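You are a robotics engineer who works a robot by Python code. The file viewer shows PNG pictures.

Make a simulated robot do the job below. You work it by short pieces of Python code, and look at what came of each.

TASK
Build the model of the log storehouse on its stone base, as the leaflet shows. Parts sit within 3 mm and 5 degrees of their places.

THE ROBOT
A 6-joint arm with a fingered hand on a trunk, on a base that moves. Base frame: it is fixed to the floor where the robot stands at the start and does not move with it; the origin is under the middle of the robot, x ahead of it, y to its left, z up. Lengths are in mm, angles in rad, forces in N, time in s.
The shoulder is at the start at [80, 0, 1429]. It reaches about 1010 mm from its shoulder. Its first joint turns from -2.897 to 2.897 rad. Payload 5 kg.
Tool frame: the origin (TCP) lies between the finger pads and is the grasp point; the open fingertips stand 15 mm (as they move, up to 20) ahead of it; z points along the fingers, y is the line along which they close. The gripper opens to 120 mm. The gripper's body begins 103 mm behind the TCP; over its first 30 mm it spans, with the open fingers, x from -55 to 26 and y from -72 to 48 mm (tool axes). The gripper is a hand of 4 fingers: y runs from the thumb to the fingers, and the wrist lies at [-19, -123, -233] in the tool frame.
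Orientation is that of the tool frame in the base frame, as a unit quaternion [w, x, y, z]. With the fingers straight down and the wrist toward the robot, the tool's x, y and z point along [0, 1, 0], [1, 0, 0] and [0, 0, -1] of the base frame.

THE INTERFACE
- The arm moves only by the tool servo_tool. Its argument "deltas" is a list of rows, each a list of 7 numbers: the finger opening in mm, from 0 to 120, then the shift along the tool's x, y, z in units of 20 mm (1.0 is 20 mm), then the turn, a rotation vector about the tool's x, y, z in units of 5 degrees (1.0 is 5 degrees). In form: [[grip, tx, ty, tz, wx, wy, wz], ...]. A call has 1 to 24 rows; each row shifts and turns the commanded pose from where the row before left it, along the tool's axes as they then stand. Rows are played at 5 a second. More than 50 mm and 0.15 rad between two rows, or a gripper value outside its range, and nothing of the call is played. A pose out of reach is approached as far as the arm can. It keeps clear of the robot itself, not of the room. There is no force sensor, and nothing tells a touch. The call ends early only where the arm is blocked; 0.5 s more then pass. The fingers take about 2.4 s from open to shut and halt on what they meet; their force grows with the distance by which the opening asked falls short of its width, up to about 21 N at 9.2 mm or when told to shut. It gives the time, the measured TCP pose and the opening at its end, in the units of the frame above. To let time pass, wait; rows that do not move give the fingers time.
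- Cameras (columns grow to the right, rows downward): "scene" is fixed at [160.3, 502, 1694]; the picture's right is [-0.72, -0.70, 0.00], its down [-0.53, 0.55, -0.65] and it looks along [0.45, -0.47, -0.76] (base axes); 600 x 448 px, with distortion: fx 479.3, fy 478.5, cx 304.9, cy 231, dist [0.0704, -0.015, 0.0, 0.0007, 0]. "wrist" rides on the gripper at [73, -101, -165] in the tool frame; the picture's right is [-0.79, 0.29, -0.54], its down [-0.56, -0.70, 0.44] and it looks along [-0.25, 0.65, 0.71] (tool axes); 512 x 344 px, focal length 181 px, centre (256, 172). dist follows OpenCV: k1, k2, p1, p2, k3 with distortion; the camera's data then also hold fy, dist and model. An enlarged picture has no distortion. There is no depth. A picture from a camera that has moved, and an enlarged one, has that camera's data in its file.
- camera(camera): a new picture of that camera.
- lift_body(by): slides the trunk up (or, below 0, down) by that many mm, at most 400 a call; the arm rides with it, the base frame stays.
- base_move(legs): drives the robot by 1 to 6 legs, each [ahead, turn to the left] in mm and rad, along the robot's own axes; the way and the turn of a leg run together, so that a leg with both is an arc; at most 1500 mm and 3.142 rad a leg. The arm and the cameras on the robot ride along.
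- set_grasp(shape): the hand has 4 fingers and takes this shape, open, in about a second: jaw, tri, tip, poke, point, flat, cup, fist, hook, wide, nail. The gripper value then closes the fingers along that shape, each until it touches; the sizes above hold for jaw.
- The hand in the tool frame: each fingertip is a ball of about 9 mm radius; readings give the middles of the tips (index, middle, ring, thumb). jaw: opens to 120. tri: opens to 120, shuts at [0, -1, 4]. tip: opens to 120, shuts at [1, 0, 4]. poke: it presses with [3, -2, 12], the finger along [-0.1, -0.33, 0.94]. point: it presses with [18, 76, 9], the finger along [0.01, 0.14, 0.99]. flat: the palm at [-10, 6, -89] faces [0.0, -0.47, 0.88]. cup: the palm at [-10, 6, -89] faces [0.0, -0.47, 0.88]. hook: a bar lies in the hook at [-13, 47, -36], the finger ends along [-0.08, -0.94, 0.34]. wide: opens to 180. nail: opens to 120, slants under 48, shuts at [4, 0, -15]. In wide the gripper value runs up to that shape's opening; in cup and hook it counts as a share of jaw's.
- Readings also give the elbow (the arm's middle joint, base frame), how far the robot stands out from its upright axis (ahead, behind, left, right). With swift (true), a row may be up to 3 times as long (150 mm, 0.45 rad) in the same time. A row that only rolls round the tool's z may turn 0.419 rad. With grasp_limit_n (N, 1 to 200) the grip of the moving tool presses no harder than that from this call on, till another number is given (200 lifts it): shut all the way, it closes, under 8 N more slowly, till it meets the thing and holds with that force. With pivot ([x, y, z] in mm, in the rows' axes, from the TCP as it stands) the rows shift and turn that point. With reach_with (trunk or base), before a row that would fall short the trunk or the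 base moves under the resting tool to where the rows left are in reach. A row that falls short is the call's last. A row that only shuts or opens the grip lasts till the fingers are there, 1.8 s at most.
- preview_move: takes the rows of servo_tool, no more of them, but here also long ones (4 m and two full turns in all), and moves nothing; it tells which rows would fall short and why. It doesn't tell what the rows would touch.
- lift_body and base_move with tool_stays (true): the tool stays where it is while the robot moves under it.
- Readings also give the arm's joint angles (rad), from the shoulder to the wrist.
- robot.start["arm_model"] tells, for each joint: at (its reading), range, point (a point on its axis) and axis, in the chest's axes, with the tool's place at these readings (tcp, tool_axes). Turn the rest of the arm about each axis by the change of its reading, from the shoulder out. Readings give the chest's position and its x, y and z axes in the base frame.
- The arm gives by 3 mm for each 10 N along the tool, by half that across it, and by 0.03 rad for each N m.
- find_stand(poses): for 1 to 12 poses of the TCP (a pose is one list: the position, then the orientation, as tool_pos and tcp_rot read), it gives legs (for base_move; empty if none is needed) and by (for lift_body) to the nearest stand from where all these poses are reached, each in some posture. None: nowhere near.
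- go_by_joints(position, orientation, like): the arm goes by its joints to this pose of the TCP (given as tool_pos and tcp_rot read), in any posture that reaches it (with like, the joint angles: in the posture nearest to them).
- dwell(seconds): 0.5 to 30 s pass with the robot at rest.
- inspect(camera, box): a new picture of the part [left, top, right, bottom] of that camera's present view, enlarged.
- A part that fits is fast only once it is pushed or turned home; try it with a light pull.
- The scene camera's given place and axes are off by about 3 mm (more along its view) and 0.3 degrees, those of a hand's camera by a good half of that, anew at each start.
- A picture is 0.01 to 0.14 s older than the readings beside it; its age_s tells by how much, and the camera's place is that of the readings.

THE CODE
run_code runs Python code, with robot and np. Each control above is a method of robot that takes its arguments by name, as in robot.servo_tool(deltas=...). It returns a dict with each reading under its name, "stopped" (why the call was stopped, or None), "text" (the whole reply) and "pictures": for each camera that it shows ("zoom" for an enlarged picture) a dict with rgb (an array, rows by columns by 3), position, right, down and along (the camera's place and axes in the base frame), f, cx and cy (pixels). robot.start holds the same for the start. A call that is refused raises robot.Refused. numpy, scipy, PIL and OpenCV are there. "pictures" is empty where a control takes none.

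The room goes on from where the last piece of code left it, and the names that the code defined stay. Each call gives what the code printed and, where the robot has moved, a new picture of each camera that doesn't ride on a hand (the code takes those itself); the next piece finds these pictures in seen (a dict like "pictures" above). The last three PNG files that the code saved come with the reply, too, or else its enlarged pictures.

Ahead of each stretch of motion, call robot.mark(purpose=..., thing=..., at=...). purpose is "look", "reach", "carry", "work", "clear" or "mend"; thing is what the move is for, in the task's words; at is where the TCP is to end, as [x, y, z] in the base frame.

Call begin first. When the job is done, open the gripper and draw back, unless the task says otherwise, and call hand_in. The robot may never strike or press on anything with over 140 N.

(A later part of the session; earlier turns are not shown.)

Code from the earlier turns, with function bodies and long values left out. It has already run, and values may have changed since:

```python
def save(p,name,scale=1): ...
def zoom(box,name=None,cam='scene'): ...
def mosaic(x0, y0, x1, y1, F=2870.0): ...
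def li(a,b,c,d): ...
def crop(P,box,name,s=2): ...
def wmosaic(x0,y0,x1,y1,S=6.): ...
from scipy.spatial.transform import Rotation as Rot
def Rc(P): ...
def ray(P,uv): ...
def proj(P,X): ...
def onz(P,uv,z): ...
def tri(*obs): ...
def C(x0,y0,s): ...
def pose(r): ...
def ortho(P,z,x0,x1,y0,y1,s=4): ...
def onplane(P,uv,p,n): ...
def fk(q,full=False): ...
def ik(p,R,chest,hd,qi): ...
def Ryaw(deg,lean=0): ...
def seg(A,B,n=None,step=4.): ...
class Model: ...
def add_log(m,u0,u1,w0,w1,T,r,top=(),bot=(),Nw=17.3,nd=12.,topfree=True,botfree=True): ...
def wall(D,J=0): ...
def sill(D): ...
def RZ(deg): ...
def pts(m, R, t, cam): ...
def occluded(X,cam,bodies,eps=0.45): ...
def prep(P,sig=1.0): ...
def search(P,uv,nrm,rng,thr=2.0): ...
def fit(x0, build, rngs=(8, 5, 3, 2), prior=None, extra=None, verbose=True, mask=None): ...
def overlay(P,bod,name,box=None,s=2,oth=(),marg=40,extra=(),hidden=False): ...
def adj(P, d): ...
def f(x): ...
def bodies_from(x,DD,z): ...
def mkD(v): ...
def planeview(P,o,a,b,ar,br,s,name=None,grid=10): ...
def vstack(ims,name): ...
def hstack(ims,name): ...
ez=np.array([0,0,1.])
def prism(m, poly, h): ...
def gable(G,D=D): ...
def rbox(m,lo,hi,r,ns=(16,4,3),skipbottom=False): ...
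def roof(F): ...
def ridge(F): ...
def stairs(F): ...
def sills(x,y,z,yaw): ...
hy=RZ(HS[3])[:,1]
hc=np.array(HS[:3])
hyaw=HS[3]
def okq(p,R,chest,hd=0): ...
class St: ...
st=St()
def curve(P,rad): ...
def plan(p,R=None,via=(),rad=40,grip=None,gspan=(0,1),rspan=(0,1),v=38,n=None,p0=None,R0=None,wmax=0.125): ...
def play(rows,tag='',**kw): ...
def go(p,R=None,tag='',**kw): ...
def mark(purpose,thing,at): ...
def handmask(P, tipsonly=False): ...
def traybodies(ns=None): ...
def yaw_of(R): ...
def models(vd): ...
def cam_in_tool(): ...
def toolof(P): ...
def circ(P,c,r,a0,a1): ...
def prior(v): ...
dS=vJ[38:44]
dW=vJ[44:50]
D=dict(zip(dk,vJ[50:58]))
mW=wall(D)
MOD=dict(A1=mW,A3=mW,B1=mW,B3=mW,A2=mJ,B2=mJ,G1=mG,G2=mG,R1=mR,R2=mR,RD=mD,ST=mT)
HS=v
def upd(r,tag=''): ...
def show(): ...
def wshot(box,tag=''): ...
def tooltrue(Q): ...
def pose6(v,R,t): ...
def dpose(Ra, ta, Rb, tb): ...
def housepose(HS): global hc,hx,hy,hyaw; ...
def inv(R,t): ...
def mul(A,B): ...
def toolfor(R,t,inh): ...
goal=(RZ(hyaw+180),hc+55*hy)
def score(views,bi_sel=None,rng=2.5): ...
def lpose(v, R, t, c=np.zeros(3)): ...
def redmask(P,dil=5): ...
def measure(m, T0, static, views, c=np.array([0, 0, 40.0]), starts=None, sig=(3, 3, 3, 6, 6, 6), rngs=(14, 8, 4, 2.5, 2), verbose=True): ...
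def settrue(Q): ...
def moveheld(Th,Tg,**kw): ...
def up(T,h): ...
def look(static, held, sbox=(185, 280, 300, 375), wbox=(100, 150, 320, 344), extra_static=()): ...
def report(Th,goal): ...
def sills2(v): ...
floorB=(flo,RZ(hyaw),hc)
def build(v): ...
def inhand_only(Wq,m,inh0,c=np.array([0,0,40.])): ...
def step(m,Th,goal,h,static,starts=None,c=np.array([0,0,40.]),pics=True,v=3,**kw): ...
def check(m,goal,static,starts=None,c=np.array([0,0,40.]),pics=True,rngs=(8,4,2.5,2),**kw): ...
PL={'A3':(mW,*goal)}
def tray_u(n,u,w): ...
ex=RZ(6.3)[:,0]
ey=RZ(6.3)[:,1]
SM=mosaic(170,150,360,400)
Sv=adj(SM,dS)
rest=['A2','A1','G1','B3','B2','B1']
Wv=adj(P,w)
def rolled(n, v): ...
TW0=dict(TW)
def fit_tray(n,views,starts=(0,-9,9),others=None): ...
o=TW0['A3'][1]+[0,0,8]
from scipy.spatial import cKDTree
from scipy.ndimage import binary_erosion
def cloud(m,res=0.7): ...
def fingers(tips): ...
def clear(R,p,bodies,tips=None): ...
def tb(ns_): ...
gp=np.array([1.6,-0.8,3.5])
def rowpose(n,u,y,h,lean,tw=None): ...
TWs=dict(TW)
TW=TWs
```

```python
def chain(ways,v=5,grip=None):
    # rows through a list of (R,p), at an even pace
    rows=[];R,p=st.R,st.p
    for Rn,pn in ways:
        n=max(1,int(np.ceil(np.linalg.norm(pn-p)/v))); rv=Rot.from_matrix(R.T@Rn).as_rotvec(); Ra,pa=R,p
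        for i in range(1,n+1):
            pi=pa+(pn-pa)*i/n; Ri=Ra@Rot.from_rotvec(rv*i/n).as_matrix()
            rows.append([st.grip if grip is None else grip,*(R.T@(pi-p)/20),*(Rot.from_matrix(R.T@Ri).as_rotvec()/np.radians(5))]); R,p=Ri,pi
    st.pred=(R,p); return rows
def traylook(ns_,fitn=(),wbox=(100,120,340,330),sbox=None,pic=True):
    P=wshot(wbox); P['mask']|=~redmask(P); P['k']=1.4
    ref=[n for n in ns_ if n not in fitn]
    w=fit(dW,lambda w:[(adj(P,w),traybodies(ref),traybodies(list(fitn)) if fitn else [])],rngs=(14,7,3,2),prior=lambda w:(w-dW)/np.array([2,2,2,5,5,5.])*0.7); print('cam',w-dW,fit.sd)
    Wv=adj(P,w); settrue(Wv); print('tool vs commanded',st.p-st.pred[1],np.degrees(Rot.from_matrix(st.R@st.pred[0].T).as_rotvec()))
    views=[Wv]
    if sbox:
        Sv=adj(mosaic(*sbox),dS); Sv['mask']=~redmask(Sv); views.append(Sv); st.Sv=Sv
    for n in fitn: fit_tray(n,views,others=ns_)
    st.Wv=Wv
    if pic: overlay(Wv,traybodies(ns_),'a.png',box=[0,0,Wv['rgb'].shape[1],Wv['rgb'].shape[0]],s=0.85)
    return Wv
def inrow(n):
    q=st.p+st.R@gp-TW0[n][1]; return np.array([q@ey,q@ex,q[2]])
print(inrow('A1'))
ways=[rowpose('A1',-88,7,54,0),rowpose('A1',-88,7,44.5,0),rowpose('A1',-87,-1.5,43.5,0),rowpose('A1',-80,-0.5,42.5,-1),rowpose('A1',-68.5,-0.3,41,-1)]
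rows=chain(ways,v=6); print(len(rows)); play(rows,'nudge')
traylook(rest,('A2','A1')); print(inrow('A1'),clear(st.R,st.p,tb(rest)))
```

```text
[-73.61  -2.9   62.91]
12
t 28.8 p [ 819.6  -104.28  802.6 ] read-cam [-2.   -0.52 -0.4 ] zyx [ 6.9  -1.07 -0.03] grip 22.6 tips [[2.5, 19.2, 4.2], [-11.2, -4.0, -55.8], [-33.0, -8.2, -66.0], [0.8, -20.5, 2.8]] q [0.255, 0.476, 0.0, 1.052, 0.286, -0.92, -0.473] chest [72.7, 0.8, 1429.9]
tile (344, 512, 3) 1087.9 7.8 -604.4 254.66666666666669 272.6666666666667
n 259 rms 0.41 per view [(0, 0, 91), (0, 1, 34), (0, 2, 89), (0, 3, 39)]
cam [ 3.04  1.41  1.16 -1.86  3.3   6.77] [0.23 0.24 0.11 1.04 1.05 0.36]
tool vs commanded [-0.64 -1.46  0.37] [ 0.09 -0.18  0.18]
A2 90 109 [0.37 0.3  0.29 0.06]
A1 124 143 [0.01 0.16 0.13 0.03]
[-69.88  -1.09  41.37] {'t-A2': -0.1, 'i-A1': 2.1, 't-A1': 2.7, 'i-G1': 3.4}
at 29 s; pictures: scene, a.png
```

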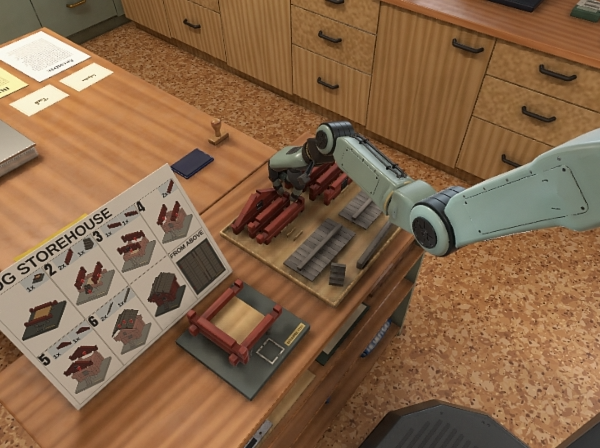

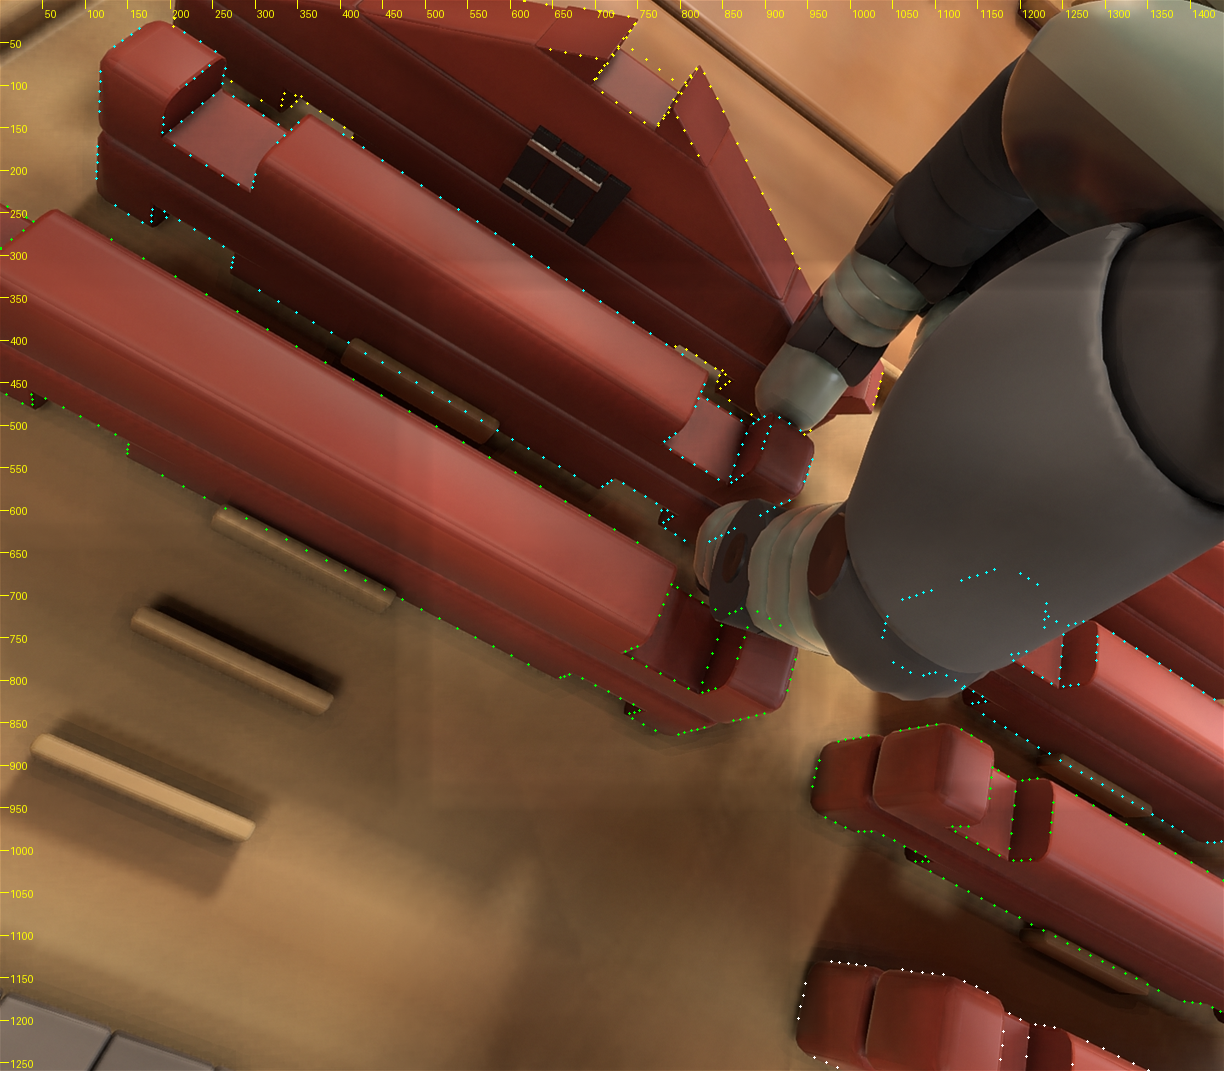

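```python
mark('work','second side wall: draw it clear of the gable',rowpose('A1',-122,0,41.3,-1)[1])
R1_,p1_=rowpose('A1',-69,-0.2,41.3,-1)
rows=chain([(R1_,p1_)],v=6,grip=17)+[[8,0,0,0,0,0,0]]
play(rows,'pinch post',grasp_limit_n=4); st.R,st.p=st.pred
rows=plan(st.p-52.5*ey,v=9); pe=plan.poses[-1][::-1]; play(rows,'draw'); st.pred=pe
TW0o=dict(TW0)
TW0['A1']=(TW0o['A1'][0],TW0o['A1'][1]-52.5*ey); TW['A1']=TW0['A1']
traylook(rest,('A1',),wbox=(60,90,340,330),sbox=(235,150,335,250)); print(inrow('A1'),clear(st.R,st.p,tb(rest)))
overlay(st.Sv,traybodies(rest),'b.png',box=[0,0,599,599],s=1.8)
```

```text
t 30.3 p [ 820.02 -102.48  802.01] read-cam [ 0.98 -1.62  0.59] zyx [ 6.87 -1.1   0.09] grip 13.7 tips [[1.4, 13.6, 5.4], [-11.0, -3.6, -60.8], [-33.2, -7.7, -70.9], [0.7, -16.6, 3.1]] q [0.253, 0.482, 0.0, 1.045, 0.286, -0.916, -0.471] chest [72.7, 0.6, 1429.9]
t 32.2 p [ 824.58 -153.46  802.12] read-cam [-0.28 -2.54 -0.62] zyx [ 6.78 -1.19  0.05] grip 13.6 tips [[1.4, 13.6, 5.4], [-11.8, -3.6, -65.3], [-32.5, -5.8, -74.3], [0.7, -16.6, 3.1]] q [0.337, 0.548, 0.0, 0.932, 0.354, -0.897, -0.59] chest [72.6, 0.6, 1429.9]
tile (344, 512, 3) 1087.9 7.8 -604.4 254.66666666666669 272.6666666666667
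n 427 rms 0.41 per view [(0, 0, 108), (0, 1, 92), (0, 2, 81), (0, 3, 95), (0, 4, 45)]
cam [ 3.09 -0.16  1.82 -3.05  0.15  5.61] [0.13 0.14 0.07 0.63 0.65 0.31]
tool vs commanded [-0.53  3.18 -0.52] [ 0.22 -0.11  0.15]
A1 167 276 [ 2.07  0.97 -0.85 -0.06]
[-65.77  -0.38  40.78] {'i-A1': -1.3, 't-A1': -3.5, 't-B2': 4.8}
at 32 s; pictures: scene, a.png, b.png
```

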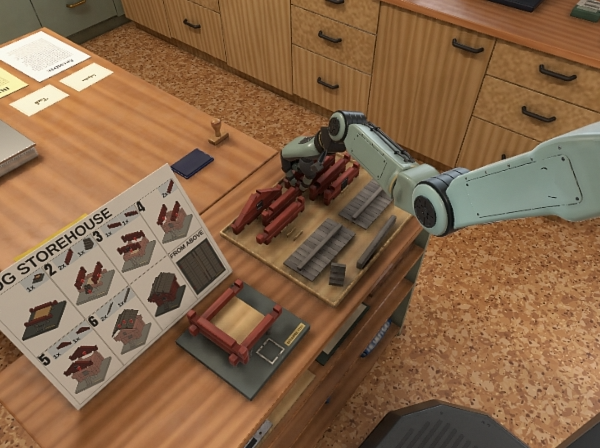

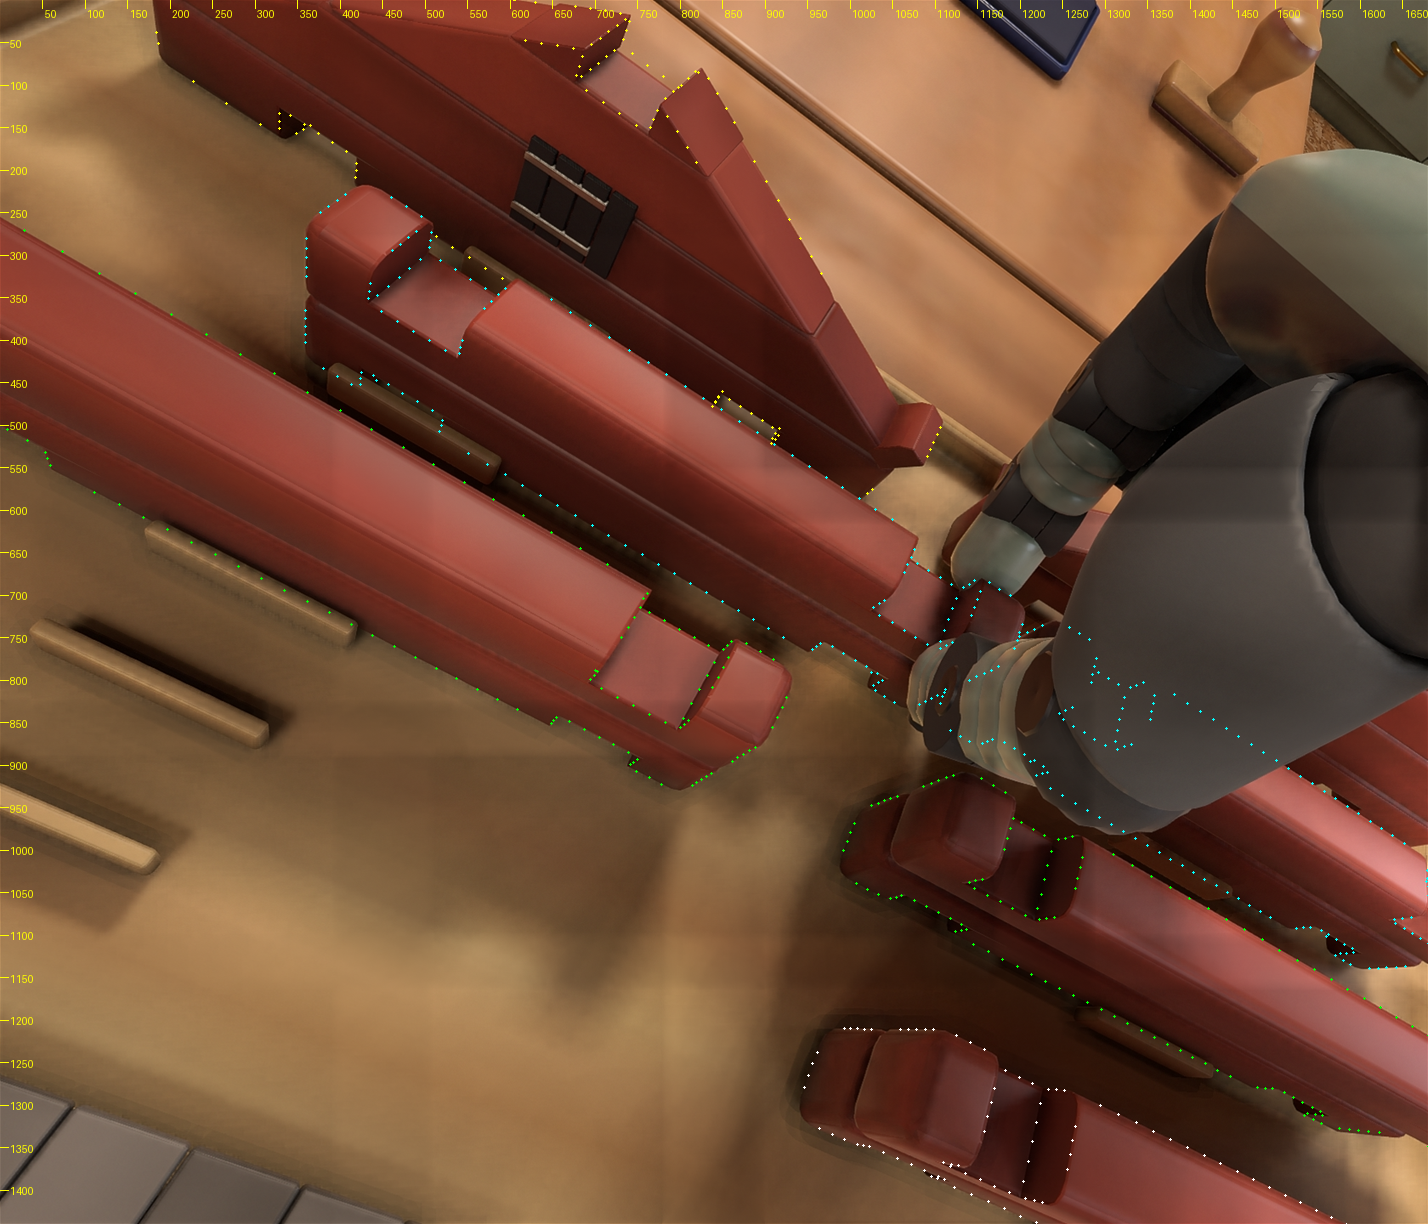

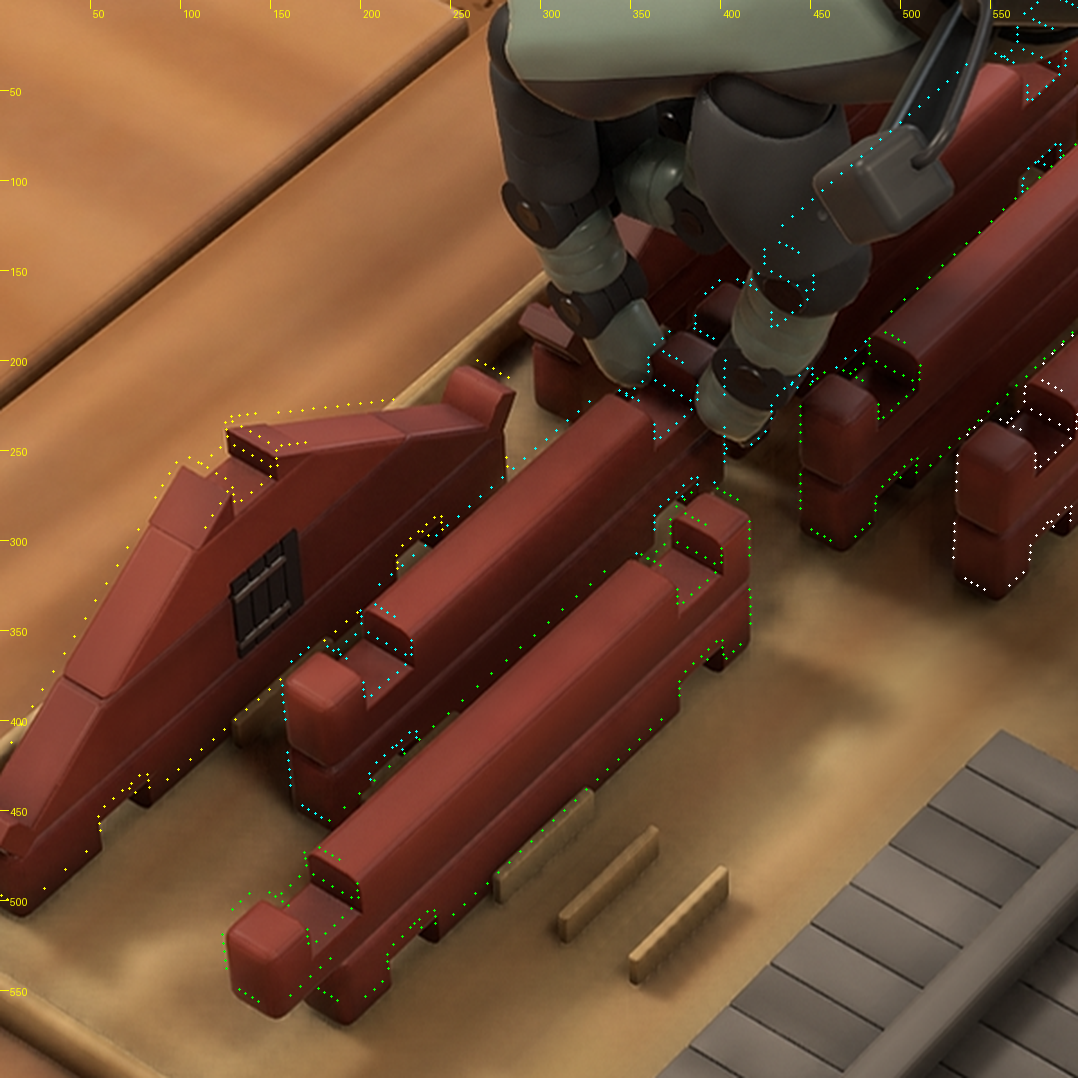

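```python
tc=np.array([720,-150,0.])
def shifted(T,v):
    Rz=RZ(v[2]); return Rz@T[0],tc+Rz@(T[1]-tc)+[v[0],v[1],0]
def tray_shift(Q,ns_,TWx):
    Q=dict(Q); Q.pop('mask',None)
    b=lambda v:[(Q,[(MOD[n],*shifted(TWx[n],v)) for n in ns_],[])]
    v=fit(np.zeros(3),b,rngs=(10,6,3,2),verbose=False); print(v,score(b(v)),score(b(np.zeros(3)))); return v
tray_shift(Sv,['G1','B3','B2','R1','ST'],TW0o)
SMn=adj(mosaic(215,150,420,320),dS)
vt=tray_shift(SMn,['G1','B3','B2','R1','ST','RD'],TW0o)
tray_shift(adj(SM,dS),['R1'],TW0o); tray_shift(SMn,['R1'],TW0o); tray_shift(SMn,['G1'],TW0o)
overlay(SMn,[(MOD[n],*shifted(TW0o[n],vt)) for n in ['G1','B3','B2','R1','ST','RD']],'a.png',box=[0,0,1228,1018],s=1.1)
```

```text
[-1.73  1.56  0.43] (np.float64(456.21426949322057), np.int64(686)) (np.float64(175.93293439446938), np.int64(684))
[-1.7   1.53  0.44] (np.float64(603.9235578210169), np.int64(755)) (np.float64(252.32918517844325), np.int64(754))
[-1.67  1.63  0.47] (np.float64(80.98346593407892), np.int64(97)) (np.float64(16.940309439395893), np.int64(97))
[-1.69  1.65  0.48] (np.float64(80.3061679642915), np.int64(97)) (np.float64(16.120359004718658), np.int64(97))
[-1.81  1.49  0.43] (np.float64(121.21028272022966), np.int64(141)) (np.float64(35.51971278224573), np.int64(140))
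at 32 s; pictures: a.png
```

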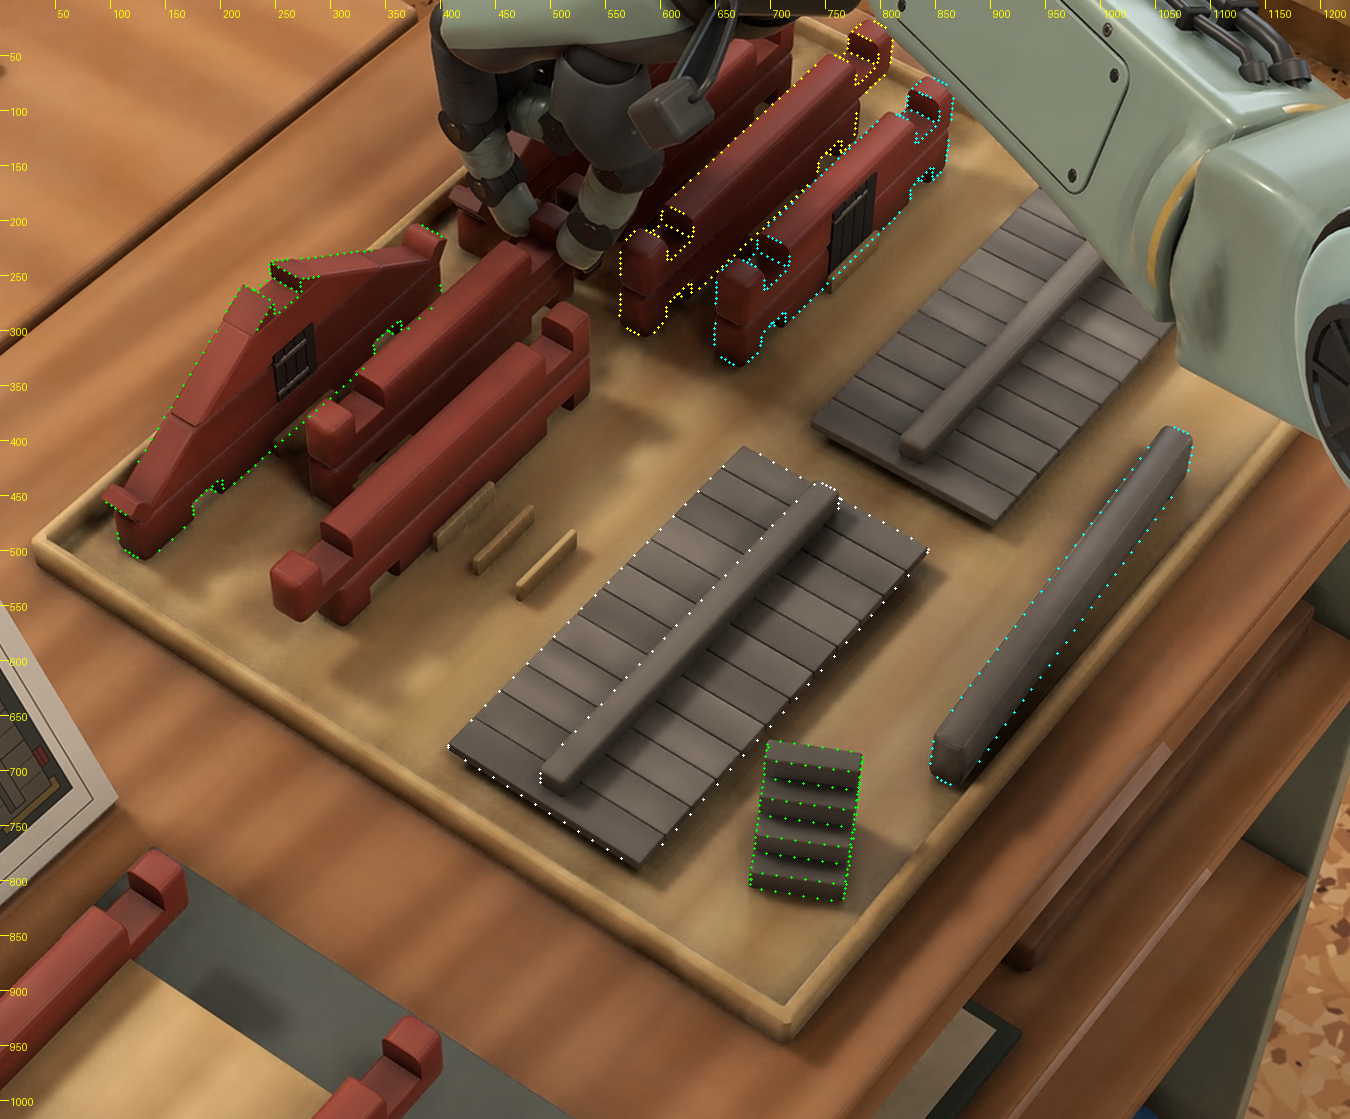

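```python
for n in TW: TW[n]=shifted(TW[n],vt); TW0[n]=shifted(TW0[n],vt); TW0o[n]=shifted(TW0o[n],vt)
tyaw=6.3+vt[2]; ex=RZ(tyaw)[:,0]; ey=RZ(tyaw)[:,1]
st.R,st.p=shifted((st.R,st.p),vt)
def rowpose(n,u,y,h,lean,tw=None,dyaw=-1):
    R=Ryaw(tyaw+dyaw,lean); t=(tw or TW0o)[n][1]
    return R,t+ey*u+ex*y+[0,0,h]-R@gp
def inrow(n):
    q=st.p+st.R@gp-TW0o[n][1]; return np.array([q@ey,q@ex,q[2]])
print(inrow('A1'),(TW['A1'][1]-TW0o['A1'][1])@np.array([ey,ex]).T)
tipsopen=[[2.5,19.2,4.2],0,0,[0.8,-20.5,2.8]]
for u in (-100,-90,-80,-70,-58): print(u,clear(*rowpose('A1',u,0.3,41.5,-3),tb(rest),tipsopen))
rows=chain([(st.R,st.p-3*ey)],v=6,grip=8)+[[20.5,0,0,0,0,0,0]]
play(rows,'open',grasp_limit_n=10); st.R,st.p=st.pred
TW0['A1']=(TW0['A1'][0],TW0['A1'][1]-1*ey)
Rg,pg=rowpose('A1',-58,0.3,41.5,-3)
mark('reach','second side wall (step 2)',pg)
play(plan(pg,Rg,v=14),'to middle'); st.pred=(Rg,pg)
traylook(rest,('A1','A2','G1')[:1],wbox=(60,90,340,330),sbox=(235,150,335,250)); print(inrow('A1'),clear(st.R,st.p,tb(rest)),(TW['A1'][1]-TW0o['A1'][1])@np.array([ey,ex]).T)
overlay(st.Sv,traybodies(rest),'b.png',box=[0,0,599,599],s=1.8)
```

```text
[-118.27   -0.38   40.78] [-50.43  -0.92]
-100 {'i-A1': 5.3, 't-A1': 0.5}
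-90 {'t-A2': 1.0, 'i-A1': 5.0, 't-A1': -0.2, 'i-G1': 5.4}
-80 {'t-A2': -0.1, 'i-A1': 5.0, 't-A1': -0.2}
-70 {'t-A2': 0.7, 'i-A1': 5.0, 't-A1': -0.2, 'i-G1': 3.1}
-58 {'t-A2': 0.1, 'i-A1': 5.0, 't-A1': -0.2, 'i-G1': -0.8}
t 33.7 p [ 826.33 -156.2   802.16] read-cam [-0.23 -0.1  -0.86] zyx [ 6.94 -1.15  0.03] grip 19.9 tips [[0.6, 17.5, 4.9], [-10.7, -4.4, -59.6], [-33.2, -8.3, -70.9], [-0.4, -20.4, 3.2]] q [0.339, 0.555, 0.0, 0.918, 0.358, -0.894, -0.597] chest [72.6, 0.7, 1429.9]
t 35.6 p [819.53 -93.97 801.84] read-cam [ 0.57 -0.33 -1.24] zyx [ 5.4  -2.47 -0.16] grip 21.0 tips [[2.6, 19.7, 5.1], [-11.7, -4.7, -55.9], [-32.7, -8.5, -65.3], [-0.4, -20.4, 3.2]] q [0.234, 0.454, 0.0, 1.08, 0.262, -0.89, -0.422] chest [72.6, 0.6, 1429.9]
tile (344, 512, 3) 1087.9 7.8 -604.4 254.66666666666669 272.6666666666667
n 416 rms 0.47 per view [(0, 0, 148), (0, 1, 93), (0, 2, 25), (0, 3, 88), (0, 4, 56)]
cam [ 1.54 -0.75  0.34 -2.57 -2.5  -1.07] [0.16 0.15 0.07 0.75 0.74 0.36]
tool vs commanded [ 1.86 -0.77 -0.66] [-0.22  0.73 -0.32]
A1 165 199 [-0.5   0.77 -0.04  0.02]
[-58.99   2.01  40.85] {'t-A2': 1.7, 't-A1': -1.3, 'i-G1': -3.5} [-54.    -0.77]
at 36 s; pictures: scene, a.png, b.png
```

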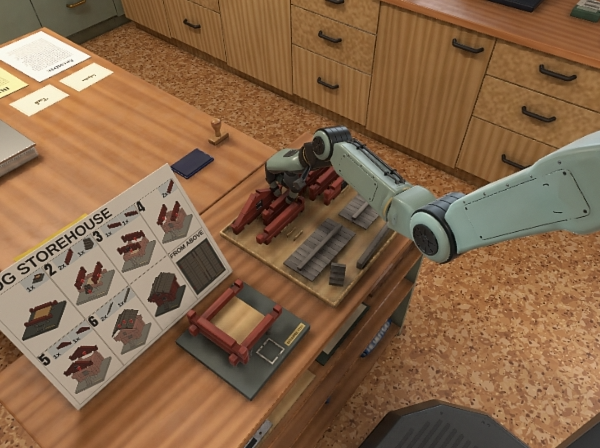

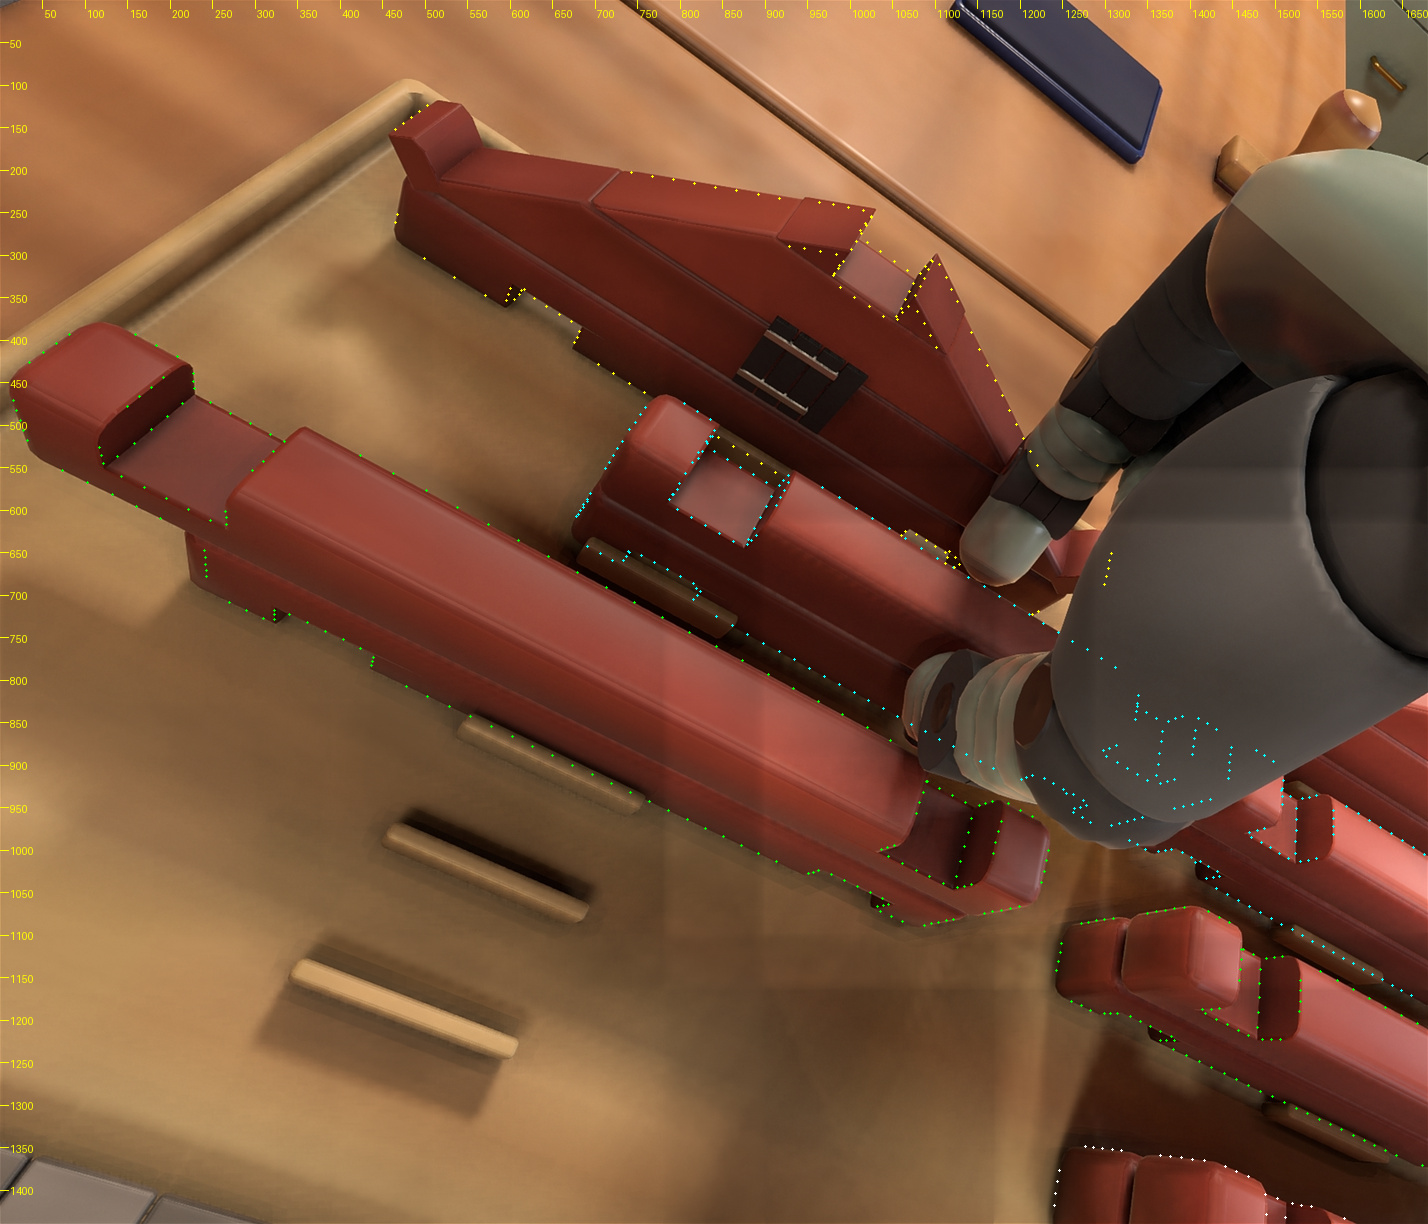

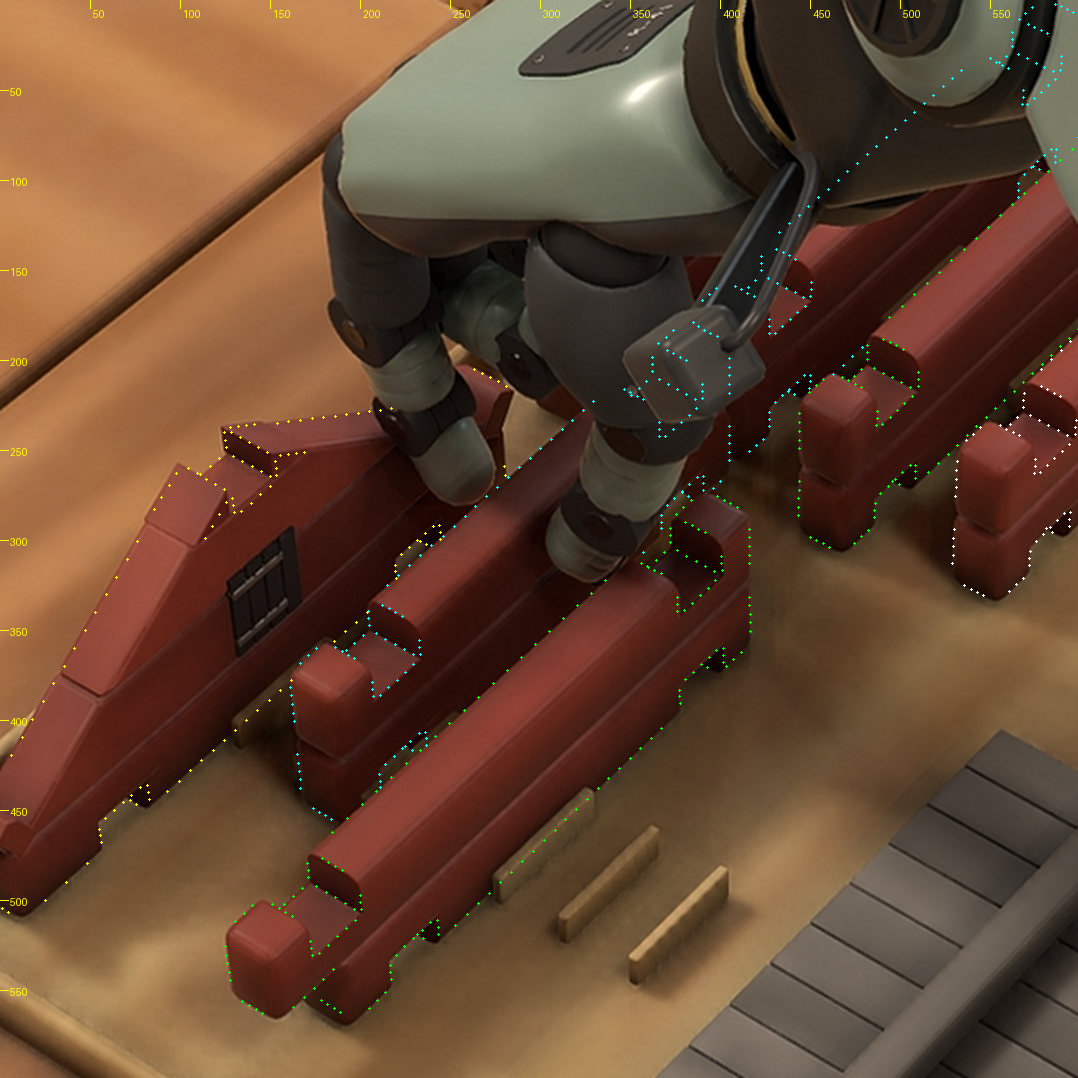

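```python
rows=chain([(st.R,st.p-2.3*ex+2*ey-0.3*ez)],v=6,grip=17)+[[4,0,0,0,0,0,0]]
play(rows,'pinch A1',grasp_limit_n=10); st.R,st.p=st.pred
inh=mul(inv(st.R,st.p),TW['A1'])
goal=(RZ(hyaw+180),hc-55*hy)
mark('carry','second side wall (step 2)',toolfor(*goal,inh)[1])
rows=chain([(st.R,st.p+[0,0,2]),(st.R,st.p+[0,0,5]),(st.R,st.p+[0,0,9]),(st.R,st.p+[0,0,15])],v=6.1); play(rows,'lift'); st.inh=inh
rest=['A2','G1','B3','B2','B1']
def held_in_tray(m,ns_,c=np.array([0,0,40.]),wbox=(60,90,340,330),sbox=(235,150,335,250),starts=None):
    T0=mul(st.pred,st.inh)
    P=wshot(wbox); P['mask']|=~redmask(P); P['k']=1.4
    w=fit(dW,lambda w:[(adj(P,w),traybodies(ns_),[(m,*T0)])],rngs=(14,7,3,2),prior=lambda w:(w-dW)/np.array([2,2,2,5,5,5.])*0.7); print('cam',w-dW)
    Wv=adj(P,w); settrue(Wv); print('tool vs commanded',st.p-st.pred[1],np.degrees(Rot.from_matrix(st.R@st.pred[0].T).as_rotvec()))
    Sv=adj(mosaic(*sbox),dS); Sv['mask']=~redmask(Sv)
    Th=measure(m,mul((st.R,st.p),st.inh),traybodies(ns_),[Sv,Wv],c=c,starts=starts or [[0,0,0,0,a,b] for a in (0,-3) for b in (-2,2)])
    st.Sv,st.Wv=Sv,Wv
    overlay(Sv,[(m,*Th)]+traybodies(ns_),'a.png',box=[0,0,Sv['rgb'].shape[1],Sv['rgb'].shape[0]],s=1.8)
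    return Th
Th=held_in_tray(mW,rest); print(dpose(*Th,*TW['A1']))
tray_shift(st.Sv,['G1','B3','B2','R1'],TW)
```

```text
t 37.1 p [816.3  -93.58 800.65] read-cam [-0.3  -0.12 -1.15] zyx [ 5.39 -2.5  -0.13] grip 16.5 tips [[2.6, 15.4, 4.0], [-12.0, -3.9, -65.4], [-32.6, -7.9, -72.7], [0.0, -14.3, 3.4]] q [0.234, 0.443, 0.0, 1.094, 0.262, -0.892, -0.422] chest [72.8, 0.6, 1429.9]
t 38.4 p [815.51 -93.29 815.11] read-cam [ 1.99 -1.11  0.39] zyx [ 5.49 -2.4  -0.09] grip 15.1 tips [[1.8, 13.3, 4.7], [-10.5, -2.8, -69.0], [-33.6, -4.7, -78.2], [0.0, -14.3, 3.4]] q [0.234, 0.438, 0.0, 1.148, 0.251, -0.939, -0.405] chest [72.6, 0.7, 1429.9]
tile (344, 512, 3) 1087.9 7.8 -604.4 254.66666666666669 272.6666666666667
n 427 rms 0.42 per view [(0, 0, 152), (0, 1, 89), (0, 2, 33), (0, 3, 97), (0, 4, 50)]
cam [ 1.17 -1.3  -0.28 -0.17  1.06  1.38]
tool vs commanded [-1.12 -0.48 -0.46] [ 0.09 -0.18 -0.02]
   [ 1.02 -0.11  0.35  1.35  1.07 -0.22] 185.8 217
   [ 1.02 -0.11  0.35  1.35  1.07 -0.22] 185.8 217
   [ 1.01 -0.11  0.35  1.35  1.07 -0.22] 185.8 217
   [ 1.01 -0.11  0.35  1.35  1.07 -0.22] 185.7 217
sd [0.05 0.13 0.17 0.18 0.1  0.09]
[-0.03  1.85 14.91  1.16  1.01 -0.24]
[-0.08  0.07  0.  ] (np.float64(250.01755385788897), np.int64(313)) (np.float64(249.45940707375675), np.int64(313))
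at 38 s; pictures: scene, a.png
```

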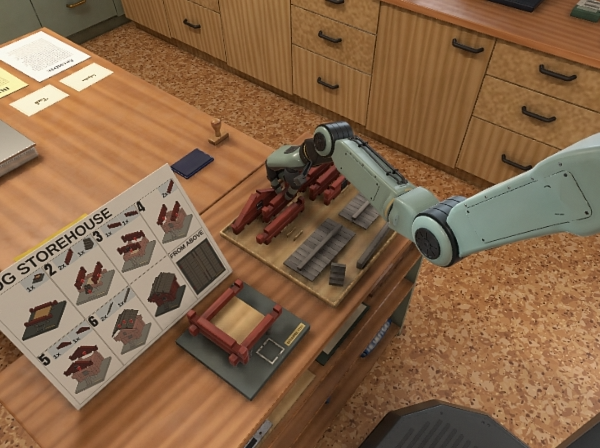

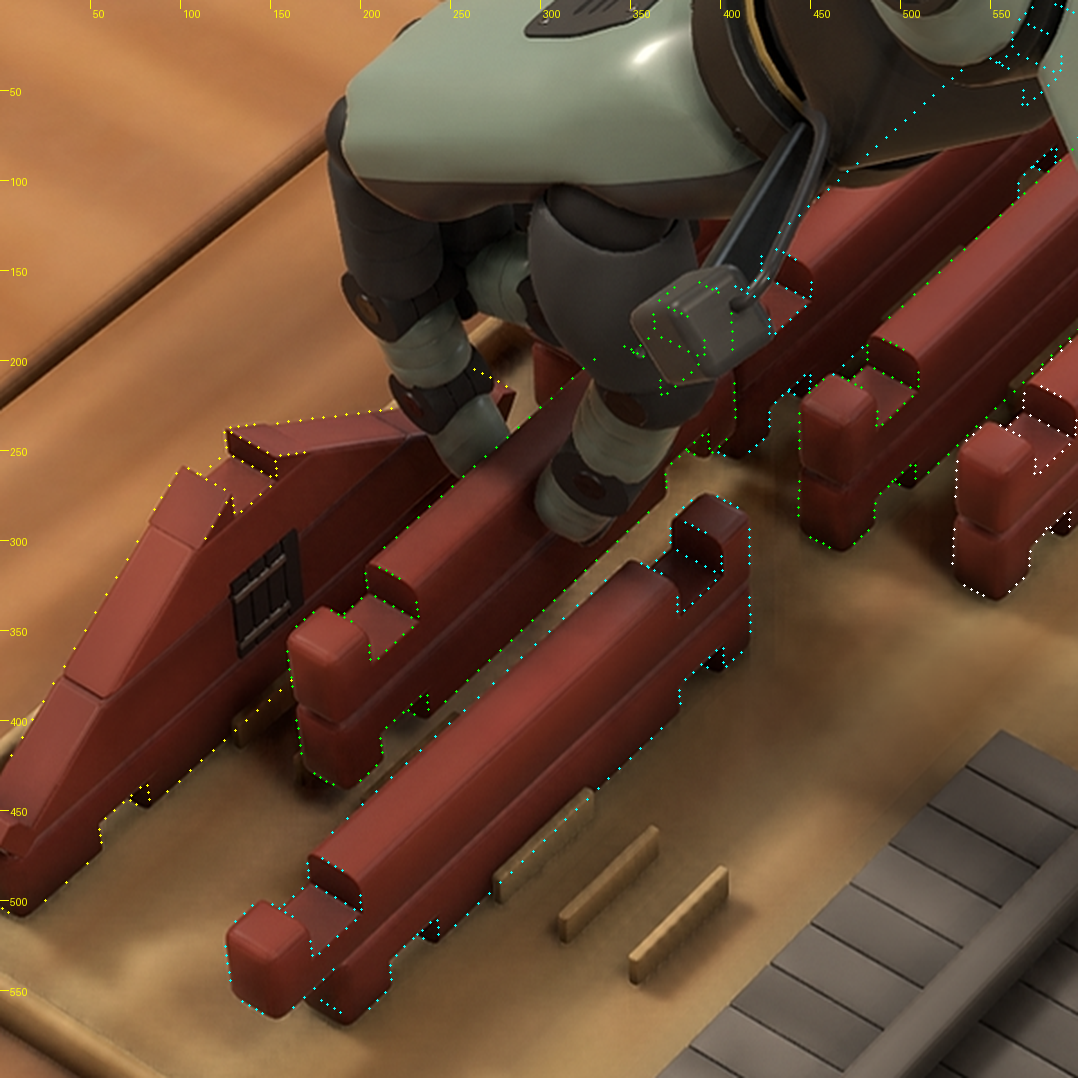

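```python
def carry(m,Th,goal,h,top,static,rspan=(0.17,0.9),v=32,rad=[(45,70),(70,25)],doit=True):
    inh=mul(inv(st.R,st.p),Th); Rh,ph=toolfor(*up(goal,h),inh)
    a=np.r_[st.p[:2],top]; b=np.r_[ph[:2],max(top,ph[2]+20)]
    rows=plan(ph,Rh,via=[a,b],rad=rad,rspan=rspan,v=v)
    txt=robot.preview_move(deltas=rows[:24].tolist())['text']; print(len(rows),txt.split('\n')[0])
    if 'every row is in reach' not in txt: print(txt); return False
    if doit: play(rows,'carry'); st.pred=(Rh,ph); st.inh=inh
    return True
STAT=sills(*HS)+[floorB,PL['A3']]
carry(mW,Th,goal,27,905,STAT)
Th=check(mW,goal,STAT,starts=[[0,0,0,0,a,b] for a in (0,2) for b in (-1.5,1.5)],sbox=(190,270,310,375),wbox=(100,100,320,344))
```

```text
24 every row is in reach
t 43.6 p [636.19 184.32 865.83] read-cam [-1.99 -0.92  0.17] zyx [96.69 -3.42  0.78] grip 15.1 tips [[1.8, 13.3, 4.7], [-10.5, -2.8, -69.0], [-33.6, -4.7, -78.2], [0.0, -14.3, 3.4]] q [-0.093, 0.365, 0.0, 1.401, 0.719, -1.742, -1.449] chest [72.7, 0.8, 1429.9]
tile (344, 512, 3) 1087.9 127.8 -688.4 234.66666666666669 286.6666666666667
wrist fit 141 162 [-0.   -2.29  1.15 -0.32  1.15 -0.19] sd [0.63 0.54 0.17 1.86 2.28 1.28]
tool vs commanded [0.58 4.6  0.08] [-0.08 -0.25  0.01]
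   [0.01 0.25 0.61 0.02 0.15 0.42] 174.3 219
   [0.01 0.25 0.61 0.02 0.15 0.42] 174.3 219
   [-0.    0.25  0.6   0.01  0.13  0.42] 174.3 219
   [-0.    0.25  0.6   0.02  0.14  0.42] 174.3 219
sd [0.05 0.07 0.1  0.13 0.1  0.06]
held vs goal [-1.48 -4.12 27.66  0.13  0.37  0.43]
 notch 55 [-1.44 -3.73 27.3 ]
 notch -55 [-1.43 -4.55 28.01]
in hand change [-0.1   0.26  0.6   0.02  0.14  0.42]
at 44 s; pictures: scene, a.png
```

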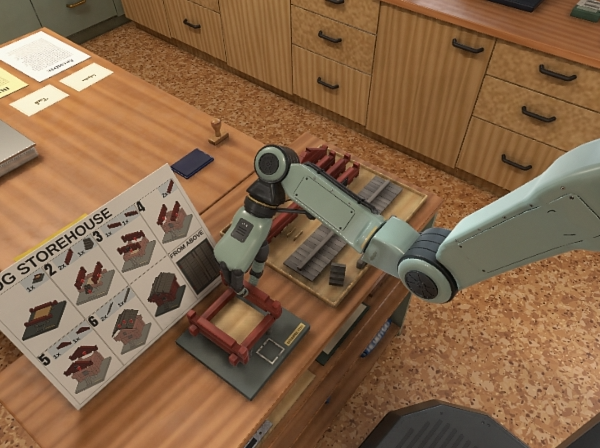

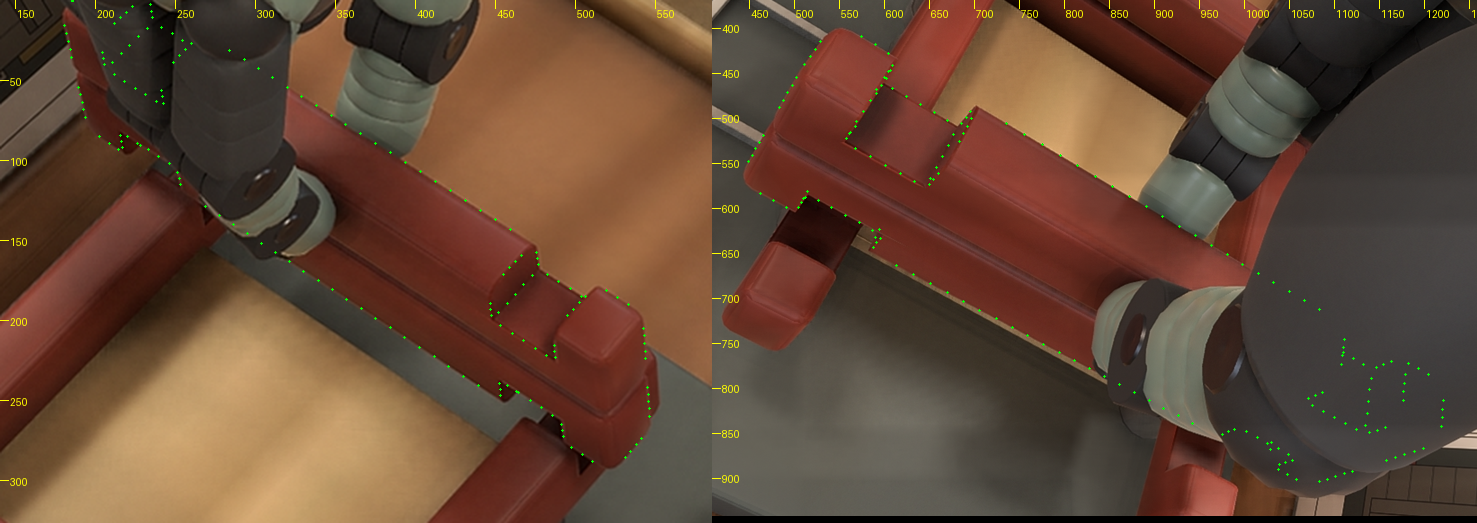

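```python
def step(m,Th,goal,h,static,starts=None,c=np.array([0,0,40.]),v=4,viah=None,**kw):
    inh=mul(inv(st.R,st.p),Th); ways=[toolfor(*up(goal,x),inh) for x in ([viah] if viah is not None else [])+[h]]
    rows=chain(ways,v=v); play(rows); st.inh=inh
    return check(m,goal,static,starts,c,**kw)
KW=dict(sbox=(190,255,310,375),wbox=(100,100,320,344))
Th=step(mW,Th,goal,15,STAT,viah=24,v=5,**KW)
```

```text
t 44.6 p [635.14 178.28 852.43] read-cam [-3.24 -0.28  0.57] zyx [96.21 -3.48  0.89] grip 15.1 tips [[1.8, 13.3, 4.7], [-10.5, -2.8, -69.0], [-33.6, -4.7, -78.2], [0.0, -14.3, 3.4]] q [-0.082, 0.354, 0.0, 1.379, 0.716, -1.719, -1.471] chest [72.7, 0.8, 1429.9]
tile (344, 512, 3) 1087.9 127.8 -688.4 234.66666666666669 286.6666666666667
wrist fit 144 168 [-0.72 -2.31  1.05  4.99  2.92 -3.28] sd [0.65 0.73 0.19 2.57 2.35 1.41]
tool vs commanded [-1.26 -0.96 -0.39] [ 0.24 -0.35  0.18]
   [-0.11  0.08 -0.1   0.27  0.65  0.11] 178.9 218
sd [0.05 0.07 0.1  0.14 0.1  0.06]
held vs goal [ 0.53  0.92 14.47  0.08  1.03  0.29]
 notch 55 [ 0.63  1.19 13.48]
 notch -55 [ 0.65  0.63 15.46]
in hand change [-0.56  0.26 -0.1   0.27  0.65  0.11]
at 45 s; pictures: scene, a.png
```

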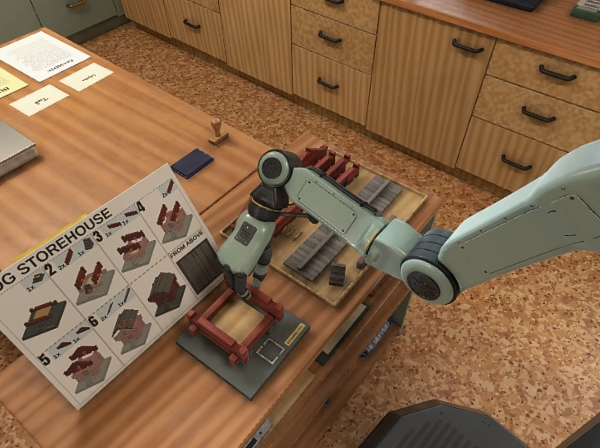

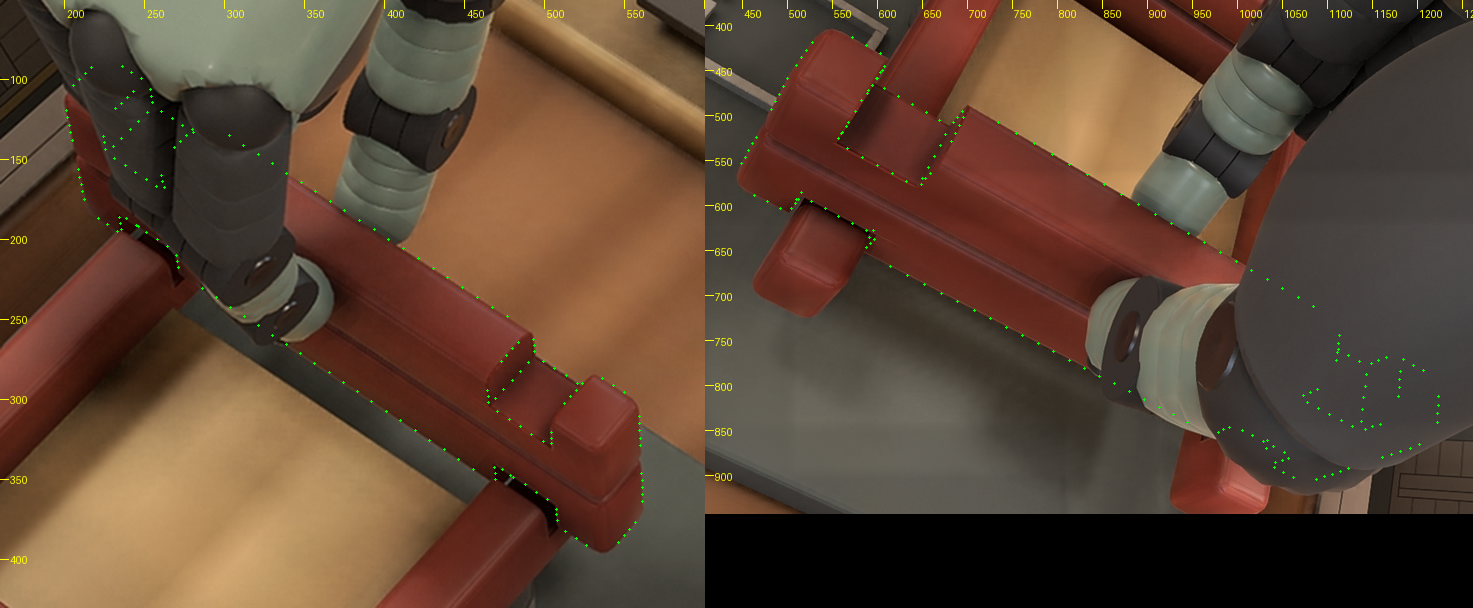

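```python
Th=step(mW,Th,goal,7,STAT,viah=14,v=3,**KW)
```

```text
t 45.7 p [637.09 178.53 843.38] read-cam [-2.99  0.77  0.42] zyx [96.05 -3.6   2.27] grip 15.1 tips [[1.8, 13.3, 4.7], [-10.5, -2.8, -69.0], [-33.6, -4.7, -78.2], [0.0, -14.3, 3.4]] q [-0.082, 0.375, 0.0, 1.319, 0.717, -1.709, -1.482] chest [72.9, 0.8, 1429.9]
tile (344, 512, 3) 1087.9 127.8 -688.4 234.66666666666669 286.6666666666667
wrist fit 129 154 [ 0.66 -4.08  1.12 -0.06  0.32 -0.36] sd [0.7  0.85 0.24 3.06 2.54 1.36]
tool vs commanded [ 0.88 -0.15 -0.57] [-0.26  0.47  0.03]
   [ 0.07 -0.05 -0.08 -0.15 -0.58  0.09] 151.3 194
sd [0.05 0.08 0.11 0.15 0.12 0.07]
held vs goal [ 0.    0.26  6.41  0.04 -1.08  0.12]
 notch 55 [-0.12  0.37  7.45]
 notch -55 [-0.1   0.14  5.37]
in hand change [ 0.48 -0.16 -0.07 -0.15 -0.58  0.09]
at 46 s; pictures: scene, a.png
```

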